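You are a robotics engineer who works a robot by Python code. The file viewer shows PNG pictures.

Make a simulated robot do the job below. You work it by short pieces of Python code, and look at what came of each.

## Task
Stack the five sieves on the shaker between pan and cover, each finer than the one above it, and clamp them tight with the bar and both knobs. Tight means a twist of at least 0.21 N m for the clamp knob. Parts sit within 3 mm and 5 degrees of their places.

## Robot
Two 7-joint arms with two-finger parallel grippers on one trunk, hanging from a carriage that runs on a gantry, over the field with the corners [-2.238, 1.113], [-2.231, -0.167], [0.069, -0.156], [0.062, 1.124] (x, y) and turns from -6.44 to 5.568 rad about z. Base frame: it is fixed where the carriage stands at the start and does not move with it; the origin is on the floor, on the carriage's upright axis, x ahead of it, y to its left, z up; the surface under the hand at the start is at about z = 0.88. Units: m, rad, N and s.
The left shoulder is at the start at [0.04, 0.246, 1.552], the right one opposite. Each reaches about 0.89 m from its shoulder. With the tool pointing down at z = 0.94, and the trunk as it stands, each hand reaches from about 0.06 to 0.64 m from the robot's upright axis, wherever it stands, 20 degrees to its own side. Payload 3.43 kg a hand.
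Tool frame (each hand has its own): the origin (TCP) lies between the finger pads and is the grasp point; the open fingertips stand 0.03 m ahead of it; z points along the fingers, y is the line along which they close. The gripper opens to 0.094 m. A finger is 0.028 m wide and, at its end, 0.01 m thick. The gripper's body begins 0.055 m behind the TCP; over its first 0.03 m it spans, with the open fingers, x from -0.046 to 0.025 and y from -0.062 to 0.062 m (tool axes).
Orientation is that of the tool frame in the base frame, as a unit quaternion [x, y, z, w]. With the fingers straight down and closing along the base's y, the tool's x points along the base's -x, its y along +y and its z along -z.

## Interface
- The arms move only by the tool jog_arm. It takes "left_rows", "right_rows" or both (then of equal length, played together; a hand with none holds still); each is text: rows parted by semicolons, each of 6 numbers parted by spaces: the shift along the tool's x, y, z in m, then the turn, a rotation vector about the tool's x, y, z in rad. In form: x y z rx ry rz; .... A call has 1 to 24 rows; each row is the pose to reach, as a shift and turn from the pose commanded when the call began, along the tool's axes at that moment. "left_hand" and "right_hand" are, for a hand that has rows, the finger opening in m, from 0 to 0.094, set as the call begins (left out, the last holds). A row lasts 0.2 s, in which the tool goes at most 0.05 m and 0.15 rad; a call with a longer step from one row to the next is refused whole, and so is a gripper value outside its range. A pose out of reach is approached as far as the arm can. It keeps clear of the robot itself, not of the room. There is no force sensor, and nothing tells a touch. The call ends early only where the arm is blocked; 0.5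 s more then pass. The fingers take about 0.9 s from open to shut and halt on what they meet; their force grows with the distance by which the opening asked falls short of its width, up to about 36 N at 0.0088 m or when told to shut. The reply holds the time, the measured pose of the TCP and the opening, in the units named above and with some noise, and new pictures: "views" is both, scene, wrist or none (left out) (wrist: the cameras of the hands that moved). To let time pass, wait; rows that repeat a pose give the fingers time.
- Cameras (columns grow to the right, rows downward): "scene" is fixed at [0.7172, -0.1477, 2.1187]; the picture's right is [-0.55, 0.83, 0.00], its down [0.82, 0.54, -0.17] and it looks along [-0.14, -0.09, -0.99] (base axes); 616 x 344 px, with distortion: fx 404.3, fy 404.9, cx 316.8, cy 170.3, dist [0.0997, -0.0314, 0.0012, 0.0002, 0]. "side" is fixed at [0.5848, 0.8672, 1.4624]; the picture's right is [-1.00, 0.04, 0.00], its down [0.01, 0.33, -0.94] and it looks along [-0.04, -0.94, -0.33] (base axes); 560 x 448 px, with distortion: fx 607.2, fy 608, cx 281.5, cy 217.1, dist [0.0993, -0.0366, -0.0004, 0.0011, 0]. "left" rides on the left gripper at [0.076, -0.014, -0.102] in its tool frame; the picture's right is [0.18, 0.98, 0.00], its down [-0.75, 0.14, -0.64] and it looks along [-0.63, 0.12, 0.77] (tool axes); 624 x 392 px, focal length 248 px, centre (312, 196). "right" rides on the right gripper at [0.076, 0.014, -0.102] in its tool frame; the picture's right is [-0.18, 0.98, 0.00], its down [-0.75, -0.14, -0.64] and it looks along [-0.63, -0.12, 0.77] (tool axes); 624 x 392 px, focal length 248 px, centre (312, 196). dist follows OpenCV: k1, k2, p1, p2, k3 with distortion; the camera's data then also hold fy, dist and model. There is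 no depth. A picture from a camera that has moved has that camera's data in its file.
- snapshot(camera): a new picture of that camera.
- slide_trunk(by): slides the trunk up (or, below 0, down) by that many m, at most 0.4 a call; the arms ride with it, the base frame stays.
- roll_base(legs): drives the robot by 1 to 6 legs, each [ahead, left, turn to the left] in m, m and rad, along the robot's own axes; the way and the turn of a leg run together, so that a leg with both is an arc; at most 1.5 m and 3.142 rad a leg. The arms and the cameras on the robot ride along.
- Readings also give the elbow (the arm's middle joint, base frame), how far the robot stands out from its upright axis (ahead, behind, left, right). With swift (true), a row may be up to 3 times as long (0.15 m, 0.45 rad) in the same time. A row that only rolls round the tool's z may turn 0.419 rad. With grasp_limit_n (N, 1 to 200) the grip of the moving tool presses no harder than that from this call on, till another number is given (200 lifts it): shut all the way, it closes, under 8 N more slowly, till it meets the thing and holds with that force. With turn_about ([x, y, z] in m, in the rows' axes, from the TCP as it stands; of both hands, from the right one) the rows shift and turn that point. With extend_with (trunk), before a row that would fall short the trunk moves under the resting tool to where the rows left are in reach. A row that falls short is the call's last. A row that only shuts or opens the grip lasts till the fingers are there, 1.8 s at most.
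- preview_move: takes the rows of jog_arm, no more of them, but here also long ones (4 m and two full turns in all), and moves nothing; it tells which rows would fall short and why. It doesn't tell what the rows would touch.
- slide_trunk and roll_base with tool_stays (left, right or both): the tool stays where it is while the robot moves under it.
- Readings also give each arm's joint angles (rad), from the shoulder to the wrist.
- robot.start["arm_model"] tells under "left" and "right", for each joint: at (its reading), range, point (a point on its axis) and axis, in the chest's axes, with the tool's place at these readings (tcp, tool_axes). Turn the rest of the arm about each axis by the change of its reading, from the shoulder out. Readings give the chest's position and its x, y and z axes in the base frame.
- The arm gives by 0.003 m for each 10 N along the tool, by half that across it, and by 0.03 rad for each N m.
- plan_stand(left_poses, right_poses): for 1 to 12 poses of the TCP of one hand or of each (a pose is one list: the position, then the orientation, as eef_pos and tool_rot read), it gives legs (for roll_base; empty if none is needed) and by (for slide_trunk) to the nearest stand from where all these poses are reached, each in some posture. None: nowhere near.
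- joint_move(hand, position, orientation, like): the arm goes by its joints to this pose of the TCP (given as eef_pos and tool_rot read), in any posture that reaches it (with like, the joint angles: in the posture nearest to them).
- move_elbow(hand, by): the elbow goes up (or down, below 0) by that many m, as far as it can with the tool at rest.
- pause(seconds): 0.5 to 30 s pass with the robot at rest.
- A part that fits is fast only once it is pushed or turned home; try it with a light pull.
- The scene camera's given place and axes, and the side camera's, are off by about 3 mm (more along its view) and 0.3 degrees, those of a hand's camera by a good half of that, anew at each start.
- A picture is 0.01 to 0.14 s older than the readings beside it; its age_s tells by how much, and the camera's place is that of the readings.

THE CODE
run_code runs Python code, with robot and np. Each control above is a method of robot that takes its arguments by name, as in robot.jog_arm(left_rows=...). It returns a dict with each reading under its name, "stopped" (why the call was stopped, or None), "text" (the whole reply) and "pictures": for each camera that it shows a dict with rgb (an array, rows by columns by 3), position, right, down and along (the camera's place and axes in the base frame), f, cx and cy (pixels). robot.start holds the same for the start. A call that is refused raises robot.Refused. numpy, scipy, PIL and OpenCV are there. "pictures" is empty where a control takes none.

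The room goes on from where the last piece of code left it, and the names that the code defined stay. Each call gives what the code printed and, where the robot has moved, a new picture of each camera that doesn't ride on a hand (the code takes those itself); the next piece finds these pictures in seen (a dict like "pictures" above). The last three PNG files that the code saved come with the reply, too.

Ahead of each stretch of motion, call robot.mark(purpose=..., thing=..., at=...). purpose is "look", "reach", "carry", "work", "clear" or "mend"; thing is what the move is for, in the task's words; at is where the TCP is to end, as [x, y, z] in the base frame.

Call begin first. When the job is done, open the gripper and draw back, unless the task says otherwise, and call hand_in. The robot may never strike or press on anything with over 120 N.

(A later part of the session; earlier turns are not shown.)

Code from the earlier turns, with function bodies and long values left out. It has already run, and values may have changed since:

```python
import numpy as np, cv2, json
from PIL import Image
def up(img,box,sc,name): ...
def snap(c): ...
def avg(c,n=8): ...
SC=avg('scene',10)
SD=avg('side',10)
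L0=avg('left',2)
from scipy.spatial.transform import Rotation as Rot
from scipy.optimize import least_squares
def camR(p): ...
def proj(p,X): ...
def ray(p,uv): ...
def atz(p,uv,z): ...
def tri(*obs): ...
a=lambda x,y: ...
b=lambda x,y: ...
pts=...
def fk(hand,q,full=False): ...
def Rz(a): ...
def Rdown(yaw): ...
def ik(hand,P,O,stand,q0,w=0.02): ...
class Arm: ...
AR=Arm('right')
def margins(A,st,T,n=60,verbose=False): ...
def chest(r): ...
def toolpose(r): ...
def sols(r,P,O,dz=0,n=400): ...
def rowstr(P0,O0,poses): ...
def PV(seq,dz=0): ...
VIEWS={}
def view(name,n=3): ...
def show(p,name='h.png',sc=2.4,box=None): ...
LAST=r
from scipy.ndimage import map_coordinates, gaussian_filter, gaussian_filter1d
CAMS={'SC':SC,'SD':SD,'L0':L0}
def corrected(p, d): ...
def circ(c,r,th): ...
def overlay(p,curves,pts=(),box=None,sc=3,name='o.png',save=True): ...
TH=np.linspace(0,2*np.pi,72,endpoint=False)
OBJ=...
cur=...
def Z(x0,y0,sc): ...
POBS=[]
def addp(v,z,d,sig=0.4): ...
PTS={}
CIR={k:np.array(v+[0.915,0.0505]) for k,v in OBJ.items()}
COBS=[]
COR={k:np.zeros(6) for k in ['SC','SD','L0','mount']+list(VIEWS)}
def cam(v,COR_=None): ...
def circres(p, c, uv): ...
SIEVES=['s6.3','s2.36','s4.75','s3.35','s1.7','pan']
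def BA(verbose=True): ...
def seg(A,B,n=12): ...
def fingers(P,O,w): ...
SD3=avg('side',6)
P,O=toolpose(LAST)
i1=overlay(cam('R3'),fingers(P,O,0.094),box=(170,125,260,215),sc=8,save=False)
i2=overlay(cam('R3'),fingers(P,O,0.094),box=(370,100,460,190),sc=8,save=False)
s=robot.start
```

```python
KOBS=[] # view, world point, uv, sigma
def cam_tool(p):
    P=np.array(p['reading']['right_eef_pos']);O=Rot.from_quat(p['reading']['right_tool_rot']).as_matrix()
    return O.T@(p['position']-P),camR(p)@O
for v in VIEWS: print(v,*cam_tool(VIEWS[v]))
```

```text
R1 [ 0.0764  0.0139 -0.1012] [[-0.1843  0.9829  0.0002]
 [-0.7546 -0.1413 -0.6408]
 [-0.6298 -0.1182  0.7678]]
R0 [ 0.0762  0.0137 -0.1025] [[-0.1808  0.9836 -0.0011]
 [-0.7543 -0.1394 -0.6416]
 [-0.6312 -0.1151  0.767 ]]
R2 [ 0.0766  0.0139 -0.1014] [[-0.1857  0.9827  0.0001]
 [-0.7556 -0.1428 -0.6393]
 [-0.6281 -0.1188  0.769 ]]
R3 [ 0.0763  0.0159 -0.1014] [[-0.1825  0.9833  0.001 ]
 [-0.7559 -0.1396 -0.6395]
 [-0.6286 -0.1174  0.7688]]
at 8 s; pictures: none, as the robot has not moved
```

```python
ct=[cam_tool(VIEWS[v]) for v in VIEWS]
M0p=np.array([0.0763,0.0142,-0.1017]); M0R=Rot.from_matrix([c[1].T for c in ct]).mean().as_matrix()  # columns: right,down,along in tool axes
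def mkcam(P,O,rgb=None):
    R=O@M0R; return dict(position=P+O@M0p,right=R[:,0],down=R[:,1],along=R[:,2],f=248.2,cx=312.,cy=196.,rgb=rgb)
def fuse(p,cmd=None):
    P=[np.array(p['reading']['right_eef_pos'])];O=[Rot.from_quat(p['reading']['right_tool_rot']).as_matrix()]
    Oc=Rot.from_matrix(camR(p).T).as_matrix()@M0R.T; O.append(Oc)
    if cmd is not None: O.append(cmd[1]); P.append(cmd[0])
    Om=Rot.from_matrix(O).mean().as_matrix(); P.append(p['position']-Om@M0p)
    return np.mean(P,0),Om
for v in VIEWS: VIEWS[v]['T']=fuse(VIEWS[v]); print(v,VIEWS[v]['T'][0],Rot.from_matrix(VIEWS[v]['T'][1]@Rdown(0).T).as_rotvec())
VIEWS['tool']=dict(T=(np.zeros(3),np.eye(3)),rgb=VIEWS['R3']['rgb'])
def cam(v,COR_=None):
    C_=COR_ or COR
    if v in ('SC','SD','L0'): return corrected(CAMS[v],C_[v])
    d=C_.get(v,np.zeros(6)) if v!='tool' else np.zeros(6); P,O=VIEWS[v]['T']
    return corrected(mkcam(P+d[:3],Rot.from_rotvec(d[3:]).as_matrix()@O,VIEWS[v]['rgb']),C_['mount'])
z1=Z(170,125,8);z2=Z(370,100,8)
KOBS=[('tool',(0.0136,-0.047,0.03),z1(460,175),0.7),('tool',(-0.0136,-0.047,0.03),z1(587,462),0.7),('tool',(0.0136,0.047,0.03),z2(168,135),0.7),('tool',(-0.0136,0.047,0.03),z2(168,487),0.7)]
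P,O=VIEWS['R3']['T']; z=Z(295,150,16)
KOBS+=[('SD',P+O@[0,-0.047,0.03],z(343,525),0.4),('SD',P+O@[0,0.0565,0.03],z(603,754),0.4)]
z=Z(355,100,7); s=robot.start; P,O=np.array(s['left_eef_pos']),Rot.from_quat(s['left_tool_rot']).as_matrix()
KOBS+=[('SD',P+O@[0,-0.047,0.03],z(441,776),0.8),('SD',P+O@[0,0.0565,0.03],z(668,1059),0.8)]
P,O=VIEWS['R0']['T']; KOBS+=[('SD',P+O@[0,0.0565,0.03],z(195,221),0.5)]
def BA(verbose=True):
    for v in VIEWS: COR.setdefault(v,np.zeros(6))
    used={o[0] for o in POBS}|{o[0] for o in COBS}|{'mount'}
    ck=[k for k in COR if k in used and k!='tool']; pk=list(PTS); ik_=sorted({o[1] for o in COBS})
    x0=np.concatenate([COR[k] for k in ck]+[PTS[k] for k in pk]+[CIR[k] for k in ik_])
    def unpack(x):
        C={k:x[6*i:6*i+6] for i,k in enumerate(ck)}; o=6*len(ck)
        P={k:x[o+3*i:o+3*i+3] for i,k in enumerate(pk)}; o+=3*len(pk)
        I={k:x[o+4*i:o+4*i+4] for i,k in enumerate(ik_)}; return C,P,I
    def f(x):
        C,P,I=unpack(x); cs={v:cam(v,C) for v in ck+['tool'] if v!='mount'}; r=[]
        for v,X,uv,sg in KOBS: r.append((proj(cs[v],X)[0]-uv)/sg)
        for v,k,uv,sg in POBS: r.append((proj(cs[v],P[k])[0]-uv)/sg)
        for v,k,uv,sg in COBS: r.append(circres(cs[v],I[k],uv)/sg)
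        for k in ck:
            s={'SC':(0.004,0.005),'SD':(0.004,0.005),'L0':(0.002,0.003),'mount':(0.002,0.003)}.get(k,(0.00035,0.001))
            r.append(C[k]/np.repeat(s,3))
        sv=[k for k in ik_ if k in SIEVES]
        for k in sv[1:]: r.append((I[k][2:]-I[sv[0]][2:])/(0.0002 if k!='pan' and sv[0]!='pan' else 0.0003))
        r.append((P['rodA_top']-P['rodA_bot'])[:2]/0.0003); r.append((P['rodB_top']-P['rodB_bot'])[:2]/0.0003)
        r.append([(P['rodA_top'][2]-P['rodB_top'][2])/0.0002,(P['barH1'][2]-P['barH2'][2])/0.0002,(P['barH1'][2]-P['barC'][2])/0.0003,(P['knob1'][2]-P['knob2'][2])/0.0002,(P['boltA1'][2]-P['boltA2'][2])/0.0002])
        r.append([(P[k][2]-P['plate_c1'][2])/0.0003 for k in('plate_c2','plate_c3','plate_c4','rodA_bot','rodB_bot')])
        if 'ring' in I: r.append((I['ring'][:2]-(P['rodA_top']+P['rodB_top'])[:2]/2)/0.0002)
        return np.concatenate(r)
    s=least_squares(f,x0,loss='soft_l1',f_scale=1.5,x_scale=1e-3,max_nfev=25); C,P,I=unpack(s.x)
    COR.update(C);PTS.update(P);CIR.update(I)
    sd=np.sqrt(np.diag(np.linalg.inv(s.jac.T@s.jac))); Cs,Ps,Is=unpack(sd)
    if verbose:
        print('rms',np.sqrt(np.mean(f(s.x)**2)),'known',f(s.x)[:2*len(KOBS)].round(1))
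        for k in ck: print(k,(C[k]*1000).round(1),(Cs[k]*1000).round(1) if k=='mount' else '')
        for k in sorted(pk): print(k,P[k],(Ps[k]*1000).round(1))
        for k in ik_: print(k,I[k],(Is[k]*1000).round(1))
for k in VIEWS: COR[k]=np.zeros(6)
BA()
for k in OBJ:
    CIR[k][:3]=tri((cam('SC'),a(*pts[k][0])),(cam('SD'),b(*pts[k][1])))[0]; print(k,CIR[k])
CIR['ring'][:3]=tri((cam('SC'),a(*pts['ring'][0])),(cam('SD'),b(*pts['ring'][1])))[0]
cur=[circ(v,v[3],TH) for v in CIR.values()]+[np.array(list(PTS.values()))]
overlay(cam('R2'),cur,box=(180,0,530,250),sc=4,name='a.png');_=overlay(cam('R1'),cur,box=(0,0,370,220),sc=4,name='b.png')
```

```text
R1 [ 0.5657 -0.0841  1.241 ] [-0.     -0.0003  0.8069]
R0 [ 0.3223 -0.4267  1.2405] [ 0.0004 -0.001  -0.0007]
R2 [ 0.4503 -0.3002  1.205 ] [ 0.     -0.0013  0.2093]
R3 [ 0.4495 -0.3002  1.1397] [-0.0004 -0.0015  0.2109]
rms 0.485289785241388 known [ 0.2 -0.3  1.1  0.6 -0.3  1.5 -1.1 -0.8  0.5 -0.8  0.5 -0.3  0.1  0.1 -0.1  0.2 -0.3 -0.1]
SC [-2.3  0.7 -2.8  0.4 -3.8 -3.9] 
SD [-0.3  1.8 -2.   0.1  2.5 -2.1] 
L0 [-0.5  1.5 -1.4 -0.9 -2.4 -2.8] 
mount [ 1.2  1.1  2.1  1.2 -0.4  1.5] [0.4 0.4 0.6 1.9 1.9 1.5]
R1 [-0.  -0.4 -0.  -0.9  0.2 -0.5] 
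R0 [ 0.1 -0.1 -0.  -0.5 -0.4 -0.3] 
R2 [-0.2  0.2 -0.   0.5  0.1  0.6] 
R3 [-0.   0.2  0.1  0.6  0.   0.2] 
barC [ 0.617  -0.0545  0.888 ] [0.8 0.8 1. ]
barH1 [ 0.5472 -0.0543  0.8879] [0.7 0.7 1. ]
barH2 [ 0.6871 -0.0535  0.8879] [0.9 0.9 1. ]
bk [ 1.077  -0.2769  0.8982] [2.3 1.6 2.6]
boltA1 [ 0.5084 -0.2783  0.884 ] [0.8 0.7 1.1]
boltA2 [ 0.5072 -0.1787  0.884 ] [0.7 0.7 1.1]
coverknob [ 0.6029 -0.4535  0.9068] [0.9 1.4 1.4]
knob1 [ 0.5783 -0.1233  0.8985] [0.7 0.8 1. ]
knob2 [ 0.733  -0.1219  0.8985] [0.9 0.9 1. ]
plate_c1 [ 0.5325 -0.1702  0.9361] [1.1 1.7 1. ]
plate_c2 [ 0.7012 -0.1691  0.9361] [1.1 1.1 1. ]
plate_c3 [ 0.5331 -0.2856  0.9361] [0.9 0.8 1. ]
plate_c4 [ 0.7032 -0.286   0.9361] [1.2 1.1 1. ]
red [ 1.0656 -0.1975  0.8954] [2.3 1.5 2.6]
rodA_bot [ 0.5482 -0.2286  0.9362] [0.7 0.6 1. ]
rodA_top [ 0.5482 -0.2286  1.1242] [0.7 0.6 0.7]
rodB_bot [ 0.688  -0.2276  0.9361] [0.8 0.8 1. ]
rodB_top [ 0.688  -0.2275  1.1242] [0.8 0.8 0.7]
tablecorner [ 0.3288 -0.0207  0.8784] [0.8 1.3 1.3]
ye [ 0.9869 -0.1863  0.8956] [2.2 1.4 2.7]
s6.3 [ 0.4232 -0.0895  0.9095  0.0505]
pan [ 0.4231 -0.2367  0.9097  0.0505]
s2.36 [ 0.4325 -0.3886  0.909   0.0505]
s4.75 [ 0.7789 -0.4493  0.9081  0.0505]
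s3.35 [ 0.7864 -0.2446  0.9094  0.0505]
s1.7 [ 0.8519 -0.0886  0.9101  0.0505]
at 8 s; pictures: a.png, b.png
```

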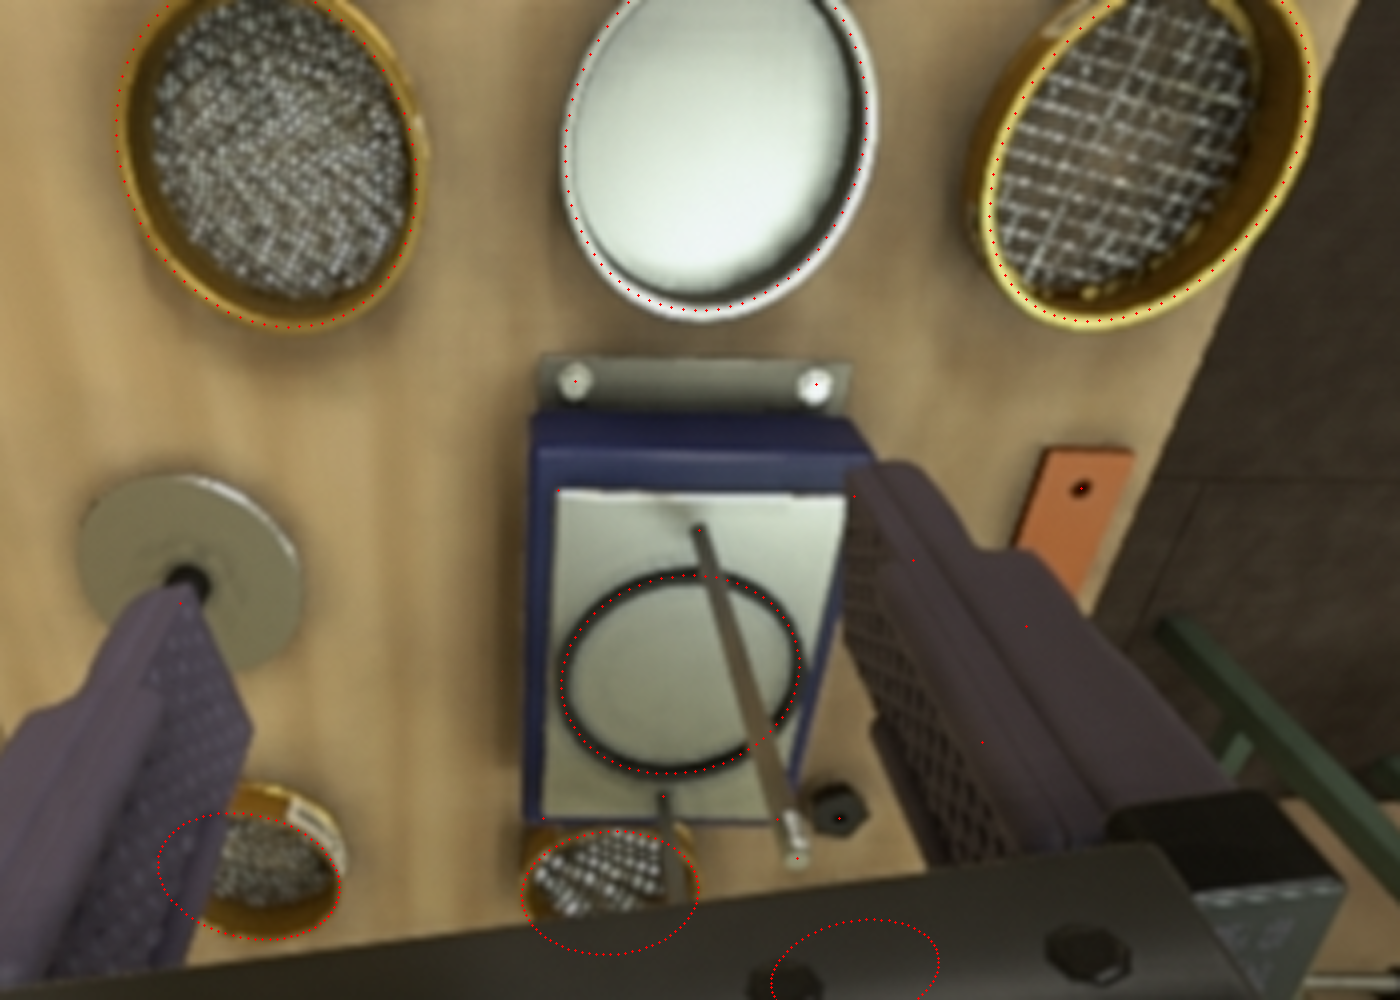

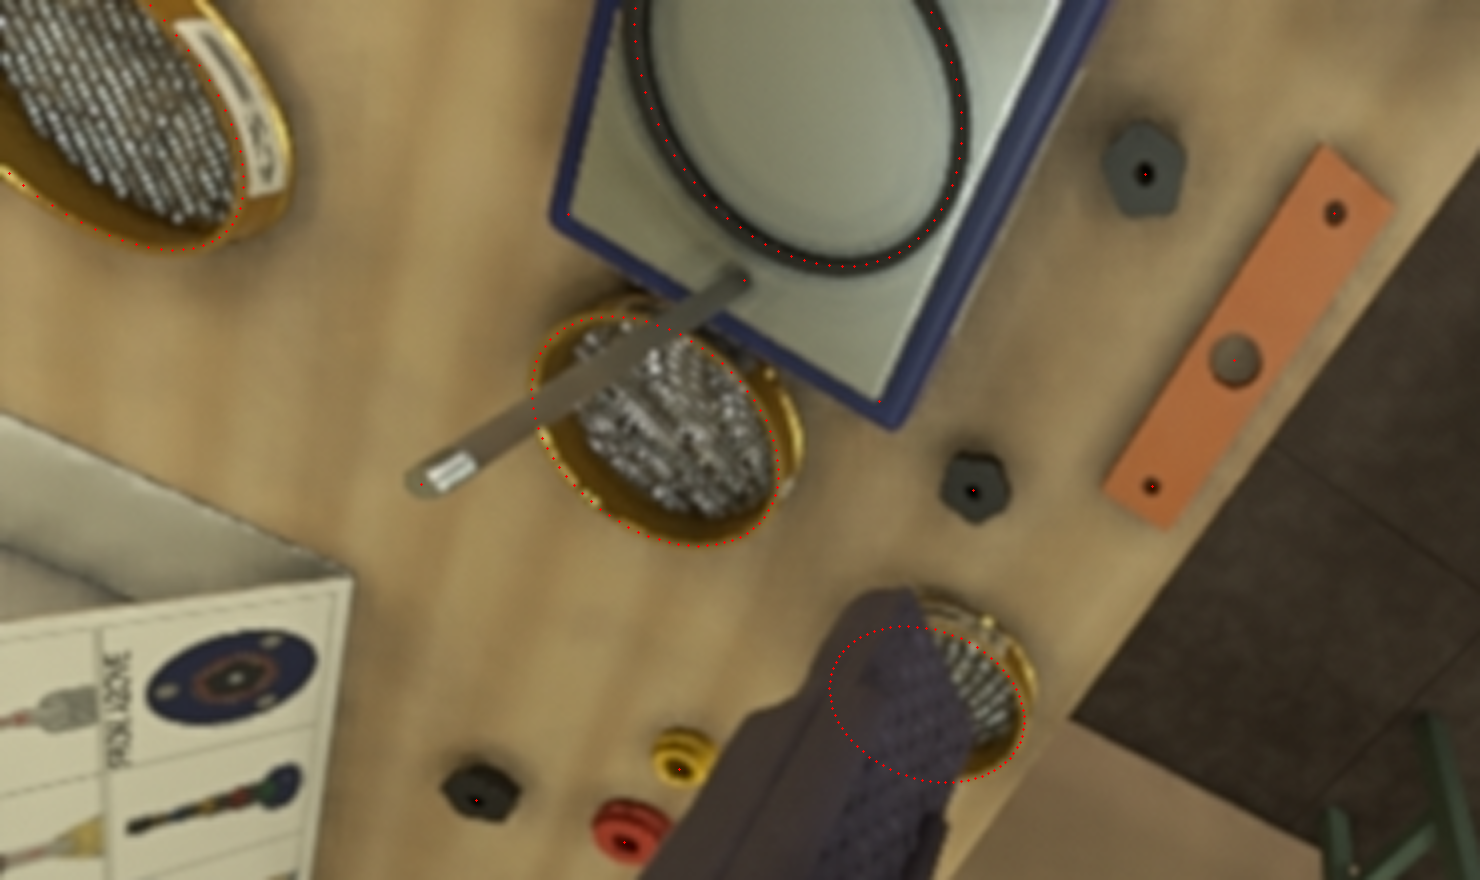

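```python
def gripmask(w):
    m=np.zeros((392,624),np.uint8); ct=cam('tool')
    cv2.fillPoly(m,[np.array([(60,392),(100,312),(140,246),(470,206),(520,270),(600,392)],np.int32)],1)
    for s_ in(1,-1):
        for (hx,t,z0,z1) in[(0.0145,0.0105,0.031,0.008),(0.0155,0.017,0.011,-0.05),(0.018,0.018,-0.036,-0.056)]:
            c=[(x,s_*(w/2+y),z) for x in(-hx,hx) for y in(-0.001,t) for z in(z0,z1)]
            cv2.fillConvexPoly(m,cv2.convexHull(proj(ct,c).round().astype(np.int32)),1)
    return cv2.dilate(m,np.ones((7,7),np.uint8))>0
def chan(rgb,kind):
    f=rgb.astype(float)
    if kind=='lum': return f.mean(2)
    if kind=='dark': return -f.mean(2)
    if kind=='brass': return (f[...,0]+f[...,1])*0.75-f[...,2]*0.9
    if kind=='orange': return f[...,0]*1.0-f[...,1]*1.2
def ridge(p,X,kind,width=0.003,search=3,thr=6,mask=None):
    # X: closed 3D curve; finds the middle of a band along it
    img=chan(p['rgb'],kind); u=proj(p,X); t=np.roll(u,-1,0)-np.roll(u,1,0); t/=np.linalg.norm(t,axis=1,keepdims=True); n=np.c_[t[:,1],-t[:,0]]
    dep=(X-p['position'])@p['along']; H,W=img.shape; out=[];st=[]
    s=np.arange(-14,14.01,0.25)
    for i in range(len(u)):
        if not(4<u[i,0]<W-5 and 4<u[i,1]<H-5) or dep[i]<0.02: continue
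        if mask is not None and mask[int(u[i,1]),int(u[i,0])]: continue
        pr=np.mean([map_coordinates(img,[u[i,1]+s*n[i,1]+k*t[i,1],u[i,0]+s*n[i,0]+k*t[i,0]],order=1,mode='nearest') for k in(-1.5,0,1.5)],0)
        sg=max(0.9,0.45*width*p['f']/dep[i])
        g1=gaussian_filter1d(pr,0.7*4,order=1)*4; g2=-gaussian_filter1d(pr,sg*4,order=2)*16*sg*sg
        w=np.abs(s)<=search; j=np.argmax(np.where(w,g2,-1e9))
        if abs(s[j])>=search-0.01: continue
        L=int(sg*4*2.6); lo=max(j-L,1); ja=lo+np.argmax(g1[lo:j+1]); jb=j+np.argmin(g1[j:j+L+1])
        if min(g1[ja],-g1[jb])<thr: continue
        out.append(u[i]+n[i]*(s[ja]+s[jb])/2); st.append((s[jb]-s[ja])*dep[i]/p['f'])
    return np.array(out).reshape(-1,2),np.array(st)
M94=gripmask(0.094)
for k in SIEVES: CIR[k][2]=0.911
TH2=np.linspace(0,2*np.pi,48,endpoint=False)
def collect(lst):
    for v,k in lst:
        p=cam(v); uv,wd=ridge(p,circ(CIR[k],CIR[k][3],TH2),'dark' if k=='ring' else 'lum' if k=='pan' else 'brass',width=0.005 if k=='ring' else 0.003,mask=M94 if v[0]=='R' else None,thr=4,search=3 if v[0]=='R' else 1.5)
        if len(uv)>=8: COBS.append((v,k,uv,0.6)); print(v,k,len(uv),np.median(wd).round(4))
COBS=[]
collect([(v,k) for v in('R0','R2','R3') for k in('pan','s2.36','s6.3')]+[(v,'ring') for v in('R1','R2','R3','SC','SD')]+[('SC',k) for k in('s1.7','s3.35')]+[('R1','s3.35'),('R1','s4.75')])
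BA()
cur=[circ(v,v[3],TH) for v in CIR.values()]
for v,nm in(('R3','a.png'),('R0','b.png')): overlay(cam(v),cur,[u for o in COBS if o[0]==v for u in o[2]],box=(180,0,580,250),sc=3.8,name=nm)
```

```text
R0 pan 17 0.005
R0 s2.36 48 0.0053
R0 s6.3 48 0.0052
R2 pan 33 0.0042
R2 s2.36 35 0.0046
R2 s6.3 37 0.0046
R3 pan 35 0.0039
R3 s2.36 34 0.004
R3 s6.3 39 0.0042
R1 ring 30 0.0074
R2 ring 46 0.0072
R3 ring 41 0.0074
SC ring 48 0.0066
SD ring 23 0.0085
SC s1.7 48 0.0073
SC s3.35 48 0.0089
R1 s3.35 31 0.005
R1 s4.75 8 0.0054
rms 0.43295658394706077 known [ 0.4 -0.3  1.3  0.5 -0.5  1.8 -1.4 -0.6  0.7 -0.9  0.8 -0.5  0.1  0.1 -0.3  0.1 -0.3 -0.1]
SC [-2.   1.  -5.8  0.5 -4.3 -2.8] 
SD [-1.   1.6 -4.1 -0.3  2.8 -2.1] 
L0 [-0.3  1.5 -1.3 -1.  -2.  -2.7] 
mount [ 1.4  1.   1.8  0.3 -1.5  0.3] [0.3 0.4 0.6 1.5 1.6 1.3]
R1 [-0.2 -0.4  0.  -0.5  0.4 -0.7] 
R0 [ 0.1  0.1 -0.2 -0.5 -0.3 -0.4] 
R2 [-0.1  0.  -0.   0.2  0.   1.1] 
R3 [ 0.   0.2  0.3  0.3 -0.1 -0.1] 
barC [ 0.6175 -0.0545  0.8872] [0.7 0.7 0.9]
barH1 [ 0.5476 -0.0543  0.8871] [0.6 0.7 0.9]
barH2 [ 0.6878 -0.0534  0.8871] [0.9 0.8 0.9]
bk [ 1.0788 -0.2776  0.898 ] [2.2 1.4 2.3]
boltA1 [ 0.5089 -0.2787  0.8832] [0.8 0.7 1.1]
boltA2 [ 0.5076 -0.1789  0.8832] [0.7 0.6 1.1]
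coverknob [ 0.6033 -0.4542  0.906 ] [0.9 1.2 1.3]
knob1 [ 0.5787 -0.1234  0.8978] [0.7 0.7 0.9]
knob2 [ 0.7338 -0.122   0.8978] [0.9 0.8 0.9]
plate_c1 [ 0.5329 -0.1702  0.9355] [1.1 1.6 1. ]
plate_c2 [ 0.7019 -0.1694  0.9355] [1. 1. 1.]
plate_c3 [ 0.5337 -0.286   0.9355] [0.8 0.8 1. ]
plate_c4 [ 0.7039 -0.2866  0.9355] [1.1 1.  1. ]
red [ 1.0674 -0.198   0.895 ] [2.1 1.3 2.4]
rodA_bot [ 0.5487 -0.2288  0.9356] [0.7 0.6 1. ]
rodA_top [ 0.5487 -0.2288  1.1237] [0.6 0.6 0.7]
rodB_bot [ 0.6888 -0.2283  0.9355] [0.8 0.7 1. ]
rodB_top [ 0.6888 -0.2283  1.1237] [0.8 0.7 0.7]
tablecorner [ 0.3289 -0.02    0.8781] [0.8 1.2 1.2]
ye [ 0.9885 -0.1867  0.8951] [2.1 1.3 2.5]
pan [ 0.4238 -0.236   0.9087  0.0511] [0.5 0.5 1.  0.1]
ring [ 0.6188 -0.2287  0.939   0.0517] [0.6 0.5 0.8 0.1]
s1.7 [ 0.853  -0.0884  0.9087  0.0506] [1.1 1.  1.  0.3]
s2.36 [ 0.4325 -0.3878  0.9085  0.0506] [0.6 0.5 1.  0.1]
s3.35 [ 0.7869 -0.2445  0.9087  0.0504] [0.9 0.8 1.  0.2]
s4.75 [ 0.7796 -0.4506  0.9087  0.051 ] [1.3 1.2 1.  0.3]
s6.3 [ 0.4233 -0.0896  0.9088  0.051 ] [0.5 0.8 1.  0.1]
at 8 s; pictures: a.png, b.png
```

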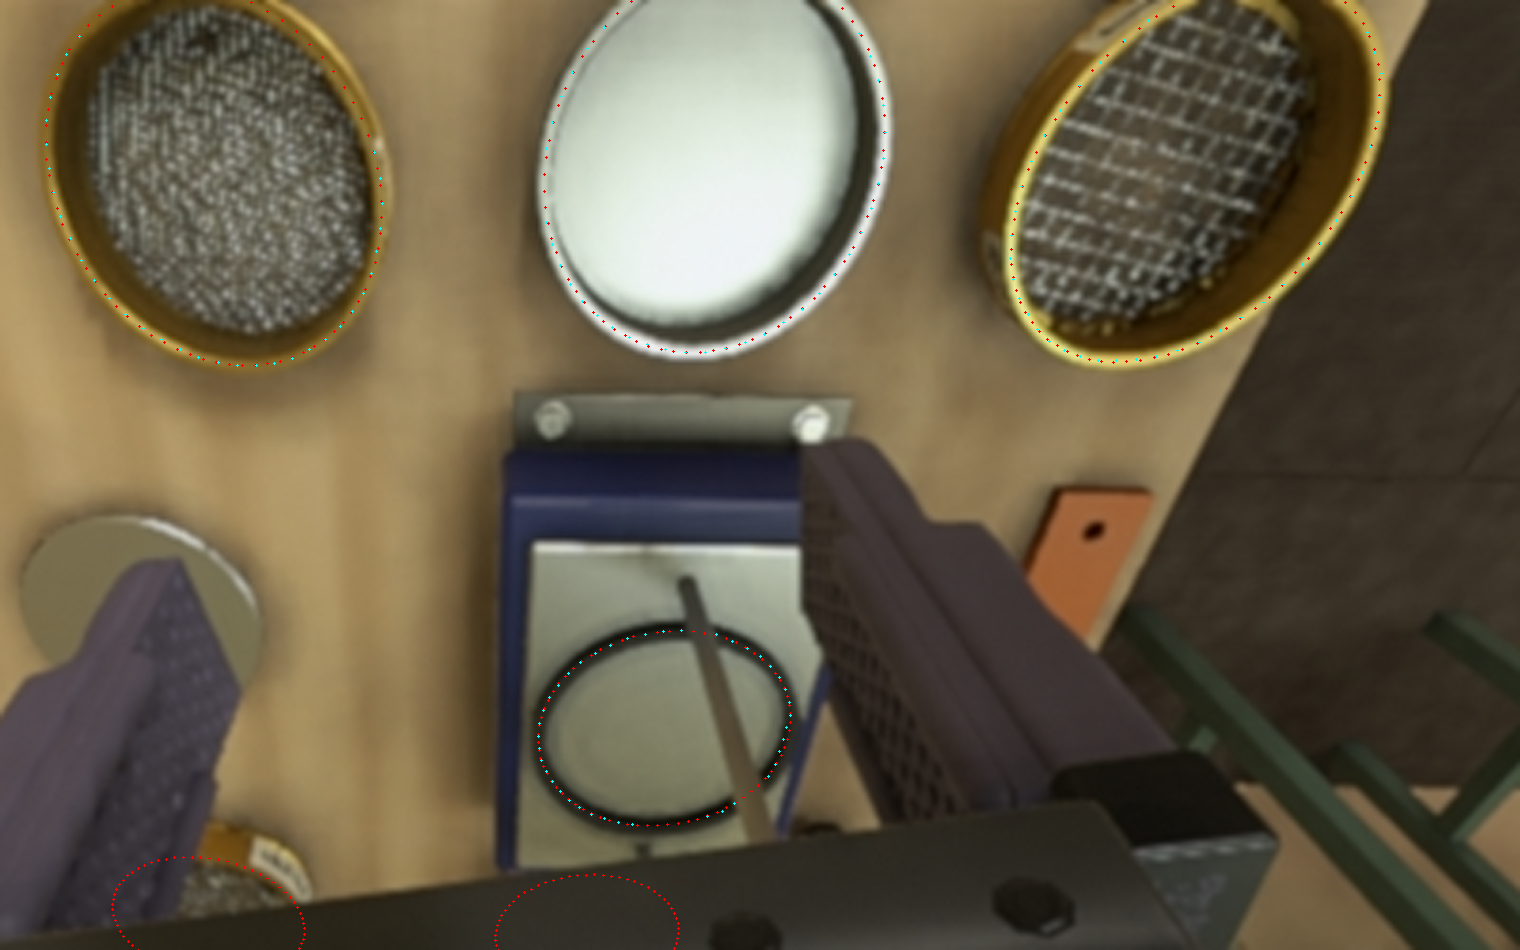

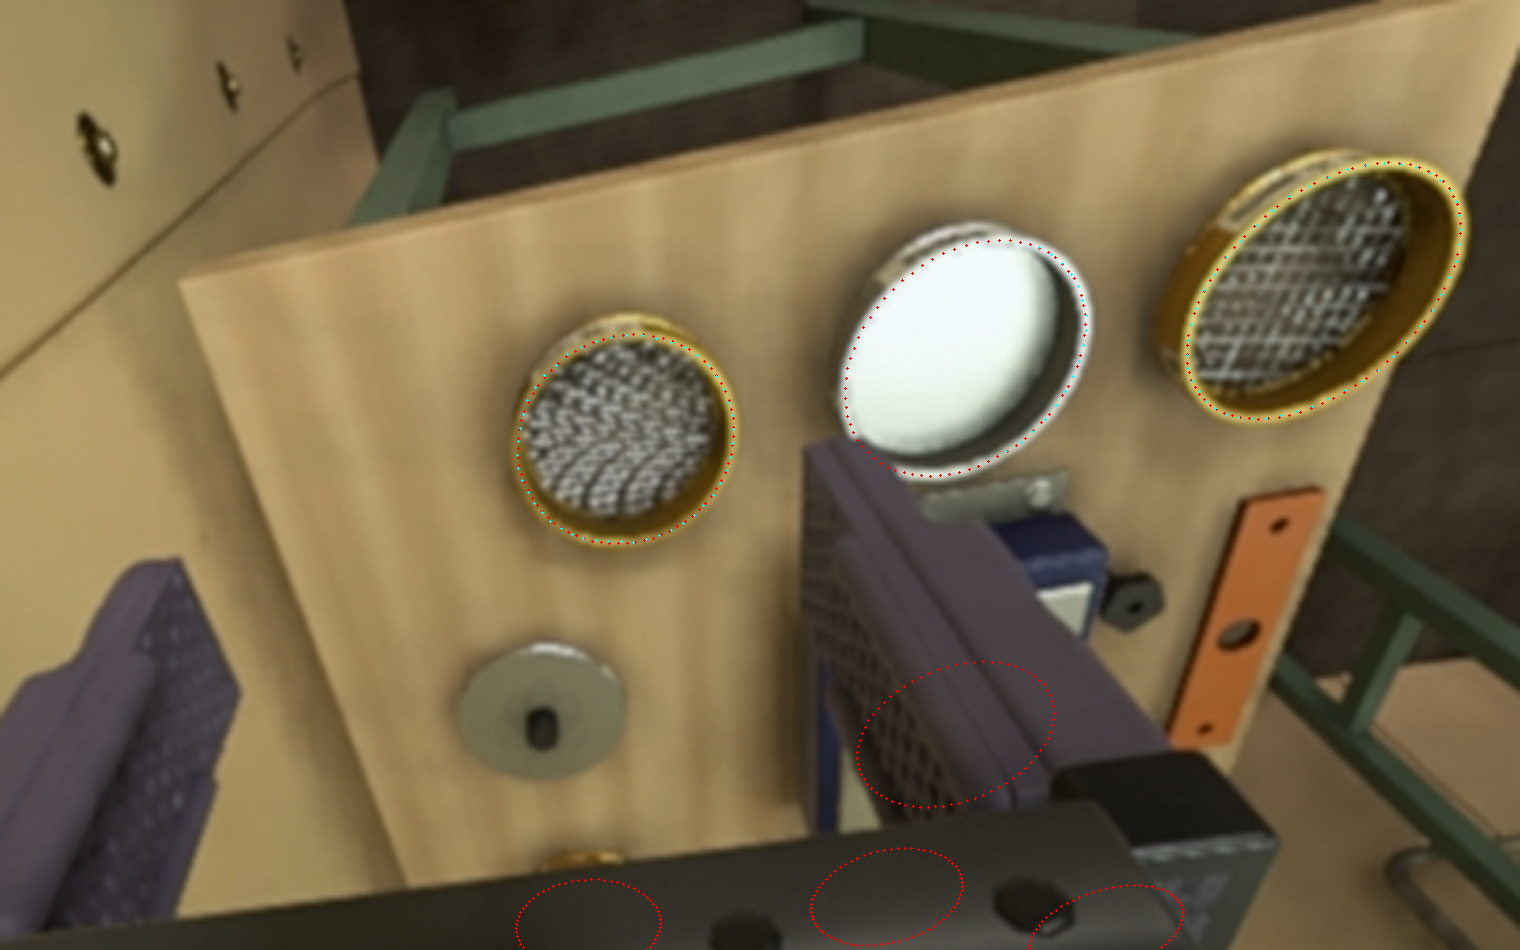

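```python
CMD=[np.array([0.4499,-0.3001,1.1398]),Rdown(np.radians(12))]   # my track of the commanded pose
LOG=[]; WID=[0.094]
def yawof(O): return np.arctan2(-O[1,0],-O[0,0])
YAW=[np.radians(12)]
def plan(wps,vmax=0.045,acc=0.016,vend=0.004,rad=0.05,wmax=0.14):
    """wps: (x,y,z,yaw_deg[,corner radius]); starts at CMD. Rounded polyline, eased in and out. Returns rows (x,y,z,yaw)."""
    k=vmax/wmax
    W=[np.r_[CMD[0],YAW[0]*k]]+[np.r_[w[:3],np.radians(w[3])*k] for w in wps]; R=[0]+[(w[4] if len(w)>4 else rad) for w in wps]
    pts_=[W[0]]
    for i in range(1,len(W)-1):
        A,B,C=W[i-1],W[i],W[i+1]; la=np.linalg.norm((B-A)[:3]); lc=np.linalg.norm((C-B)[:3])
        fa=min(R[i]/max(la,1e-6),0.5 if i>1 else 0.8); fc=min(R[i]/max(lc,1e-6),0.5 if i<len(W)-2 else 0.8)
        p0=B+(A-B)*fa; p2=B+(C-B)*fc
        pts_+=list(np.linspace(pts_[-1],p0,20)[1:])
        for t in np.linspace(0,1,25)[1:]: pts_.append((1-t)**2*p0+2*t*(1-t)*B+t*t*p2)
    pts_+=list(np.linspace(pts_[-1],W[-1],40)[1:]); X=np.array(pts_)
    d=np.diff(X,axis=0); ds=np.maximum(np.linalg.norm(d[:,:3],axis=1),np.abs(d[:,3])); keep=np.r_[True,ds>1e-9]; X=X[keep]; S=np.r_[0,np.cumsum(ds[ds>1e-9])]
    s=np.linspace(0,S[-1],400); X=np.stack([np.interp(s,S,X[:,j]) for j in range(4)],1); h=s[1]
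    cur=np.linalg.norm(np.gradient(np.gradient(gaussian_filter1d(X[:,:3],3,axis=0,mode='nearest'),h,axis=0),h,axis=0),axis=1); cur[:12]=0;cur[-12:]=0
    v=np.minimum(vmax,np.sqrt(1.5*acc/np.maximum(cur,1e-6))); v=np.maximum(v,min(vmax,0.008))
    v=np.minimum(v,np.sqrt(0.003**2+2*acc*s)); v=np.minimum(v,np.sqrt(vend**2+2*acc*0.6*(s[-1]-s)))
    for i in range(1,400): v[i]=min(v[i],np.sqrt(v[i-1]**2+2*acc*h))
    for i in range(398,-1,-1): v[i]=min(v[i],np.sqrt(v[i+1]**2+2*acc*h))
    t=np.r_[0,np.cumsum(h/((v[1:]+v[:-1])/2))]; n=max(1,int(np.ceil(t[-1]))); tt=np.linspace(0,t[-1],n+1)[1:]
    rows=np.stack([np.interp(tt,t,X[:,j]) for j in range(4)],1); rows[:,3]/=k; return rows
TILT=[np.eye(3)]  # extra lean of the tool, in its own axes
def poses(rows): return [(r[:3],Rdown(r[3])@TILT[0]) for r in rows]
def preview(rows):
    idx=np.unique(np.linspace(0,len(rows)-1,min(24,len(rows))).round().astype(int))
    return robot.preview_move(right_rows=rowstr(*CMD,poses(rows[idx])))['text']
def go(rows,hand=None,**kw):
    global LAST
    assert len(rows)<=24,len(rows)
    ps=poses(rows); a_=dict(right_rows=rowstr(*CMD,ps),**kw)
    if hand is not None: a_['right_hand']=float(hand); WID[0]=hand
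    r=robot.jog_arm(**a_); LAST=r
    CMD[0],CMD[1]=np.array(ps[-1][0]),ps[-1][1]; YAW[0]=rows[-1][3]
    P,O=toolpose(r); e=P-CMD[0]; er=Rot.from_matrix(O@CMD[1].T).as_rotvec(); LOG.append((CMD[0].copy(),CMD[1].copy(),e,er,r))
    print('t',r['time_s'],'n',len(rows),'pos',P,'err mm',(e*1000).round(1),'mrad',(er*1000).round(1),'w',r['right_gripper_width'],'q',r['right_joint angles'],'stopped',r['stopped'])
    if 'short' in r['text']: print(r['text'])
    return r
def grip(w,**kw): return go(np.array([np.r_[CMD[0],YAW[0]]]),hand=w,**kw)
def boxpts(x,y,z,st=0.004):
    g=[np.linspace(l[0],l[1],max(2,int((l[1]-l[0])/st)+1)) for l in(x,y,z)]; G=np.stack(np.meshgrid(*g),-1).reshape(-1,3)
    lo=np.array([x[0],y[0],z[0]]);hi=np.array([x[1],y[1],z[1]]); return G[((np.abs(G-lo)<1e-9)|(np.abs(G-hi)<1e-9)).any(1)]
def cylpts(c,r,z0,z1):
    th=np.linspace(0,2*np.pi,60,endpoint=False); return np.vstack([circ([c[0],c[1],z],r,th) for z in np.linspace(z0,z1,max(2,int(abs(z1-z0)/0.005)+1))])
def parts(w):
    f=[]
    for s_ in(1,-1):
        f.append(boxpts((-.014,.014),sorted((s_*w/2,s_*(w/2+.01))),(0.01,0.03))); f.append(boxpts((-.016,.016),sorted((s_*w/2,s_*(w/2+.017))),(-.055,0.01)))
    return dict(fingers=np.vstack(f),body=np.vstack([boxpts((-.027,.027),(-.062,.062),(-.1,-.055)),boxpts((-.047,-.025),(-.025,.025),(-.1,-.06)),cylpts((0,0),0.036,-0.15,-0.1),cylpts((0,0),0.055,-0.24,-0.14)]),camera=np.vstack([boxpts((.068,.105),(-.003,.034),(-.135,-.093)),boxpts((.03,.07),(0,.018),(-.13,-.112))]))
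def sd_cyl(X,c,r,z0,z1):
    a_=np.hypot(X[:,0]-c[0],X[:,1]-c[1])-r; b_=np.maximum(z0-X[:,2],X[:,2]-z1); return np.hypot(np.maximum(a_,0),np.maximum(b_,0))+np.minimum(np.maximum(a_,b_),0)
def sd_box(X,lo,hi):
    q=np.maximum(np.array(lo)-X,X-np.array(hi)); return np.linalg.norm(np.maximum(q,0),axis=1)+np.minimum(q.max(1),0)
ENV={'rodA':lambda X:sd_cyl(X,PTS['rodA_top'],0.004,0.93,1.125),'rodB':lambda X:sd_cyl(X,PTS['rodB_top'],0.004,0.93,1.125),
 'shaker':lambda X:sd_box(X,(0.523,-0.296,0.87),(0.714,-0.16,0.936)),'table':lambda X:X[:,2]-0.878,'wall':lambda X:X[:,1]+0.6,
 'board':lambda X:sd_box(X,(0.93,-0.6,0.87),(1.4,-0.33,1.15)),
 'cover':lambda X:np.minimum(sd_cyl(X,(0.603,-0.454),0.053,0.87,0.888),sd_cyl(X,(0.603,-0.454),0.01,0.87,0.91)),
 'knob1':lambda X:sd_cyl(X,PTS['knob1'],0.017,0.87,0.9),'knob2':lambda X:sd_cyl(X,PTS['knob2'],0.017,0.87,0.9)}
for k in SIEVES: ENV[k]=(lambda c:lambda X:sd_cyl(X,c,0.053,0.87,0.91))(CIR[k][:2].copy())
STACK=[0.942]; SEAT=np.array([0.6188,-0.2286])
ENV['stack']=lambda X:sd_cyl(X,SEAT,0.053,0.93,STACK[0])
def check(rows,w,held=None,skip=(),lim=0.02):
    R=np.vstack([np.r_[CMD[0],YAW[0]],rows]); t=np.linspace(0,len(R)-1,3*len(R)); R=np.stack([np.interp(t,np.arange(len(R)),R[:,j]) for j in range(4)],1)
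    pp=parts(w)
    if held is not None: pp['held']=held
    out=[]
    for pn,X in pp.items():
        Wd=np.vstack([X@Rdown(r[3]).T+r[:3] for r in R])
        for en,f in ENV.items():
            if en in skip: continue
            d=f(Wd); j=d.argmin()
            if d[j]<lim: out.append('%s-%s %.1fmm @%.1f'%(pn,en,d[j]*1000,t[j//len(X)]))
    print(len(rows),'rows;',out)
def rimpose(c,yaw,side,z):
    # side=+1: the sieve lies at the tool's +y
    y=np.radians(yaw); return (c[0]+side*0.0505*np.sin(y),c[1]-side*0.0505*np.cos(y),z,yaw)
g=rimpose(CIR['pan'],12,1,0.922); print(g)
rows=plan([g[:2]+(1.0,12),g]); check(rows,0.03); print(rows,preview(rows))
```

```text
(np.float64(0.4343044845550099), np.float64(-0.2854040477961544), 0.922, 12)
9 rows; ['fingers-table 14.0mm @9.0', 'fingers-s2.36 15.3mm @9.0', 'fingers-pan -18.0mm @9.0']
[[ 0.4489 -0.2992  1.1308  0.2094]
 [ 0.4465 -0.2969  1.1092  0.2094]
 [ 0.4427 -0.2933  1.075   0.2094]
 [ 0.4384 -0.2892  1.0353  0.2094]
 [ 0.4356 -0.2866  0.9976  0.2094]
 [ 0.4345 -0.2856  0.9672  0.2094]
 [ 0.4343 -0.2854  0.9445  0.2094]
 [ 0.4343 -0.2854  0.9294  0.2094]
 [ 0.4343 -0.2854  0.922   0.2094]] every row is in reach
at 8 s; pictures: scene, side
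```

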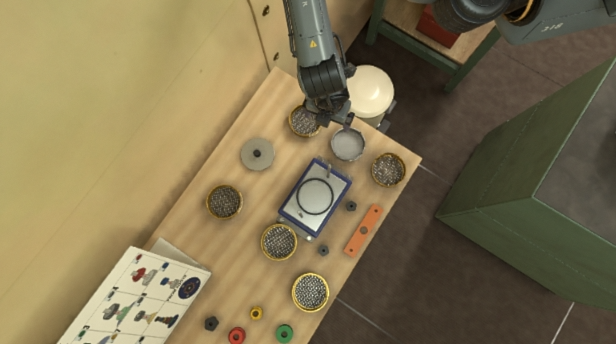

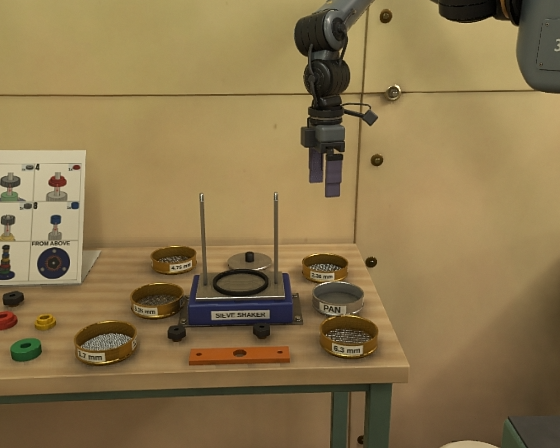

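```python
def view(name,n=3,use_cmd=True):
    p=avg('right',n); p['reading']={k:LAST[k] for k in('right_eef_pos','right_tool_rot','right_gripper_width','right_joint angles','chest position','chest axes')}
    p['cmd']=(CMD[0].copy(),CMD[1].copy()); p['T']=fuse(p,p['cmd'] if use_cmd else None)
    VIEWS[name]=p; COR[name]=np.zeros(6); return p
robot.mark(purpose="reach",thing="pan",at=[float(x) for x in g[:3]])
go(rows,hand=0.03)
view('R4'); _=overlay(cam('R4'),[circ(v,v[3],TH) for v in CIR.values()]+fingers(*VIEWS['R4']['T'],0.03),sc=2.4,name='h.png')
```

```text
t 10.4 n 9 pos [ 0.4335 -0.284   0.9191] err mm [-0.8  1.4 -2.9] mrad [0. 0. 1.] w 0.0301 q [1.065, 1.546, -2.494, 1.97, -0.157, -0.405, 2.251] stopped None
at 10 s; pictures: scene, side, h.png
```

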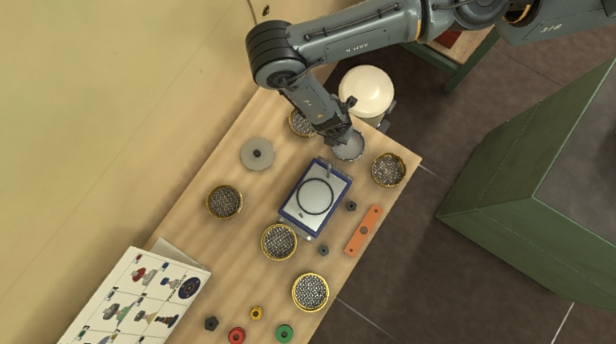

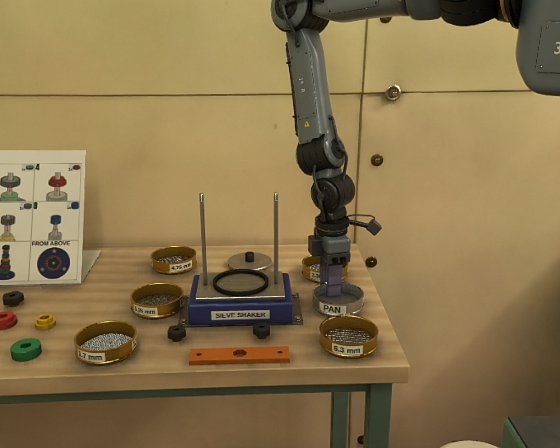

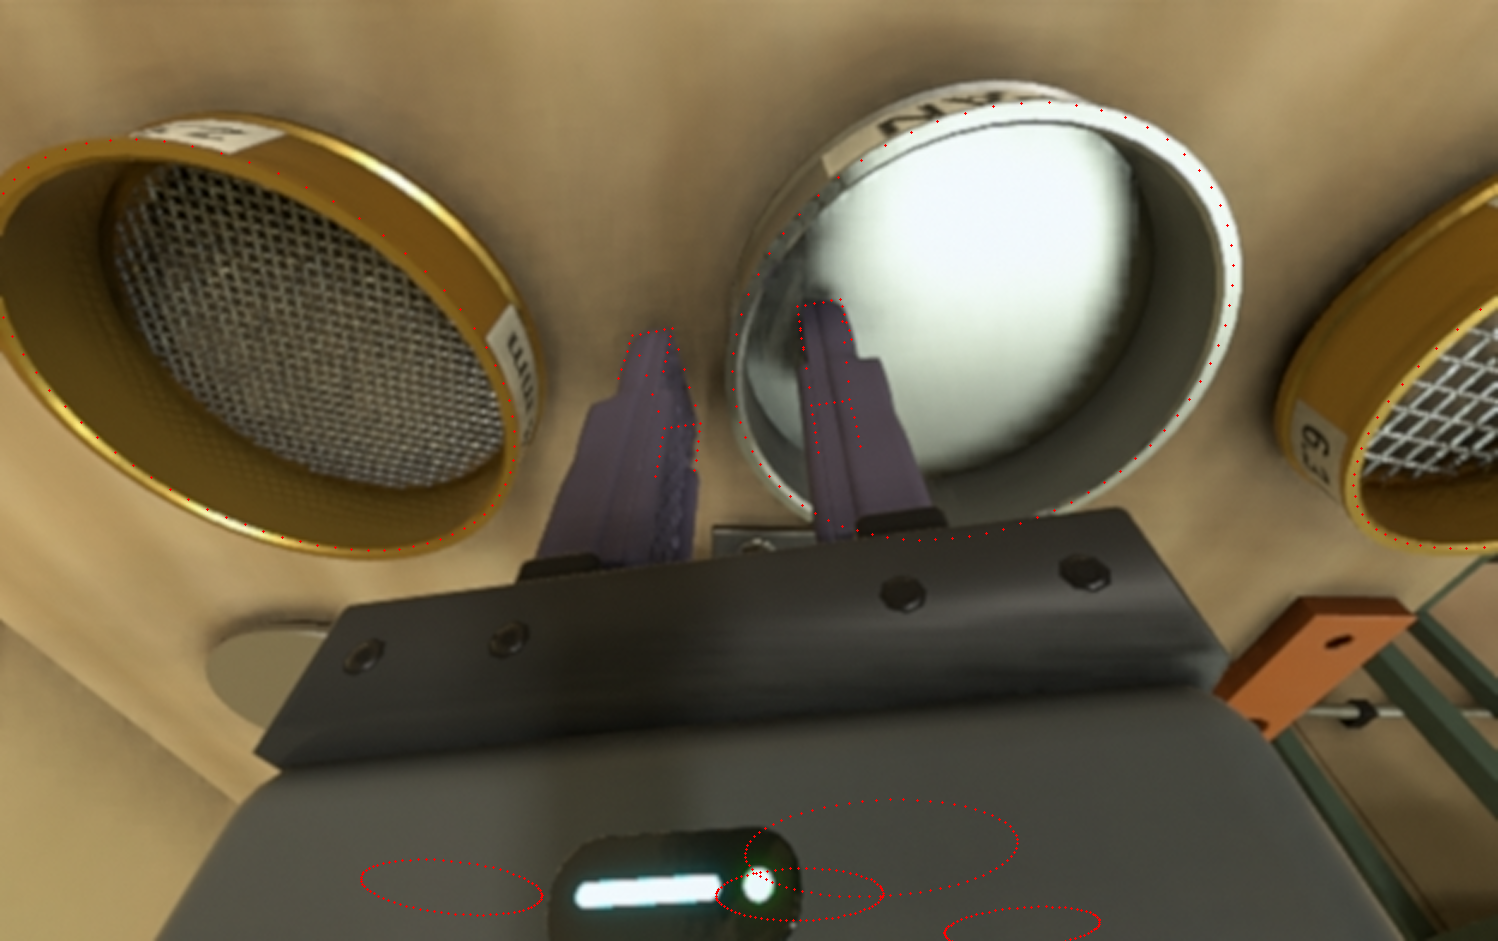

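```python
p=VIEWS['R4']; print(LAST['text'])
print('cam derived',p['position']-CMD[1]@M0p)
for v in ['R0','R1','R2','R3','R4']:
    rd=VIEWS[v]['reading']; c,C=chest(rd); pf,of,_,_=AR.fk(np.array([rd['right_joint angles']])); print(v,'fk',C@pf[0]+c,'read',rd['right_eef_pos'],'cam',VIEWS[v]['position']-VIEWS[v]['T'][1]@M0p)
p['T']=fuse(p)
def collect(lst,w=0.094,search=3,sig=0.6,width=0.004):
    m=gripmask(w)
    for v,k in lst:
        p=cam(v); uv,wd=ridge(p,circ(CIR[k],CIR[k][3],TH2),'dark' if k=='ring' else 'lum' if k=='pan' else 'brass',width=0.006 if k=='ring' else width,mask=m if v[0]=='R' else None,thr=4,search=search)
        if len(uv)>=8: COBS.append((v,k,uv,sig)); print(v,k,len(uv),np.median(wd).round(4))
collect([('R4',k) for k in('pan','s2.36','s6.3')],w=0.03,search=5,sig=0.9)
POBS.append(('R4','barH1',Z(0,0,2.4)(1339,641),0.6))
BA()
_=overlay(cam('R4'),[circ(v,v[3],TH) for v in CIR.values()],[u for o in COBS if o[0]=='R4' for u in o[2]],box=(0,20,624,260),sc=2.5,name='h.png')
```

```text
time_s: 10.4
left_eef_pos: [0.0749, 0.5322, 1.2984]
left_tool_rot: [-0.393, 0.919, 0.0, -0.001]
left_gripper_width: 0.094
left_joint angles: [-0.623, 2.232, 0.567, 2.044, -1.173, 0.386, 2.503]
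left_elbow: [-0.1963, 0.4651, 1.6514]
right_eef_pos: [0.4335, -0.284, 0.9191]
right_tool_rot: [-0.105, 0.994, 0.0, 0.0]
right_gripper_width: 0.0301
right_joint angles: [1.065, 1.546, -2.494, 1.97, -0.157, -0.405, 2.251]
right_elbow: [0.4937, -0.3876, 1.4489]
right joints allow a turn about the tool's z of: [0.698, -5.236]
trunk travel left (down, up): [-0.64, 0.141]
robot x, y, heading: [0.0342, -0.0217, 0.804]
stands out: [0.48, 0.094, 0.588, 0.651]
chest position: [0.0347, -0.022, 1.486]
chest axes: [[0.6909, 0.7229, -0.0001], [-0.7229, 0.6909, -0.0001], [0.0, 0.0001, 1.0]]
cam derived [ 0.4334 -0.2834  0.92  ]
R0 fk [ 0.322  -0.4262  1.2409] read [0.3222, -0.4265, 1.2401] cam [ 0.3224 -0.4268  1.241 ]
R1 fk [ 0.5678 -0.0845  1.2407] read [0.5656, -0.0839, 1.2412] cam [ 0.5658 -0.0842  1.2407]
R2 fk [ 0.4503 -0.2991  1.2064] read [0.4504, -0.3, 1.2052] cam [ 0.4501 -0.3004  1.2048]
R3 fk [ 0.4498 -0.2983  1.1392] read [0.4497, -0.301, 1.1399] cam [ 0.4493 -0.2993  1.1395]
R4 fk [ 0.432  -0.2837  0.9201] read [0.4335, -0.284, 0.9191] cam [ 0.4334 -0.2834  0.92  ]
R4 pan 31 0.0025
R4 s2.36 37 0.0025
R4 s6.3 16 0.0034
rms 0.5335804662107984 known [ 0.5 -0.3  1.4  0.5 -0.5  1.9 -1.4 -0.6  0.8 -0.9  0.9 -0.6  0.1  0.2 -0.3  0.  -0.3 -0.1]
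SC [-1.9  1.  -6.2  0.2 -4.3 -3. ] 
SD [-1.1  1.5 -4.7 -0.4  2.8 -1.9] 
L0 [-0.2  1.7 -1.2 -1.2 -1.8 -2.8] 
mount [ 1.2  0.9  1.6 -0.6 -0.6  0.6] [0.3 0.3 0.6 1.1 1.3 1.2]
R1 [-0.1 -0.4  0.  -0.6  0.3 -0.6] 
R0 [ 0.1  0.  -0.3 -0.7 -0.1 -0.1] 
R2 [-0.1  0.2 -0.   0.2  0.2  0.8] 
R3 [ 0.   0.4  0.3  0.2 -0.1 -0.3] 
R4 [-0.1 -0.3  0.1  0.5 -0.4  0.1] 
barC [ 0.6177 -0.0541  0.8873] [0.7 0.7 0.8]
barH1 [ 0.5478 -0.054   0.8872] [0.6 0.6 0.7]
barH2 [ 0.6881 -0.053   0.8872] [0.8 0.8 0.7]
bk [ 1.0793 -0.2771  0.8979] [2.1 1.4 2.2]
boltA1 [ 0.5091 -0.2784  0.8833] [0.7 0.6 1. ]
boltA2 [ 0.5078 -0.1786  0.8833] [0.6 0.6 1. ]
coverknob [ 0.6035 -0.454   0.9061] [0.8 1.2 1.2]
knob1 [ 0.5789 -0.123   0.8979] [0.6 0.6 0.8]
knob2 [ 0.734  -0.1216  0.8979] [0.8 0.8 0.8]
plate_c1 [ 0.5331 -0.1699  0.9356] [1.1 1.6 0.9]
plate_c2 [ 0.7021 -0.1691  0.9356] [1.  1.  0.9]
plate_c3 [ 0.5338 -0.2857  0.9356] [0.8 0.7 0.9]
plate_c4 [ 0.7042 -0.2862  0.9356] [1.1 0.9 0.9]
red [ 1.0678 -0.1975  0.895 ] [2.  1.3 2.2]
rodA_bot [ 0.5489 -0.2285  0.9356] [0.6 0.6 0.9]
rodA_top [ 0.5489 -0.2285  1.1237] [0.6 0.5 0.7]
rodB_bot [ 0.689  -0.2281  0.9356] [0.7 0.7 0.9]
rodB_top [ 0.6889 -0.2281  1.1237] [0.7 0.6 0.7]
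tablecorner [ 0.329  -0.0197  0.8781] [0.7 1.2 1.2]
ye [ 0.9889 -0.1863  0.8951] [2.  1.2 2.4]
pan [ 0.4241 -0.2354  0.9085  0.0509] [0.4 0.4 0.7 0.1]
ring [ 0.6189 -0.2284  0.9391  0.0517] [0.5 0.5 0.7 0.1]
s1.7 [ 0.8533 -0.0879  0.9085  0.0506] [1.  0.9 0.7 0.2]
s2.36 [ 0.4328 -0.3877  0.9085  0.0505] [0.5 0.4 0.7 0.1]
s3.35 [ 0.7872 -0.2442  0.9085  0.0504] [0.8 0.7 0.7 0.2]
s4.75 [ 0.7801 -0.4501  0.9085  0.0509] [1.1 1.1 0.7 0.3]
s6.3 [ 0.4236 -0.089   0.9085  0.0511] [0.5 0.5 0.7 0.1]
at 10 s; pictures: h.png
```

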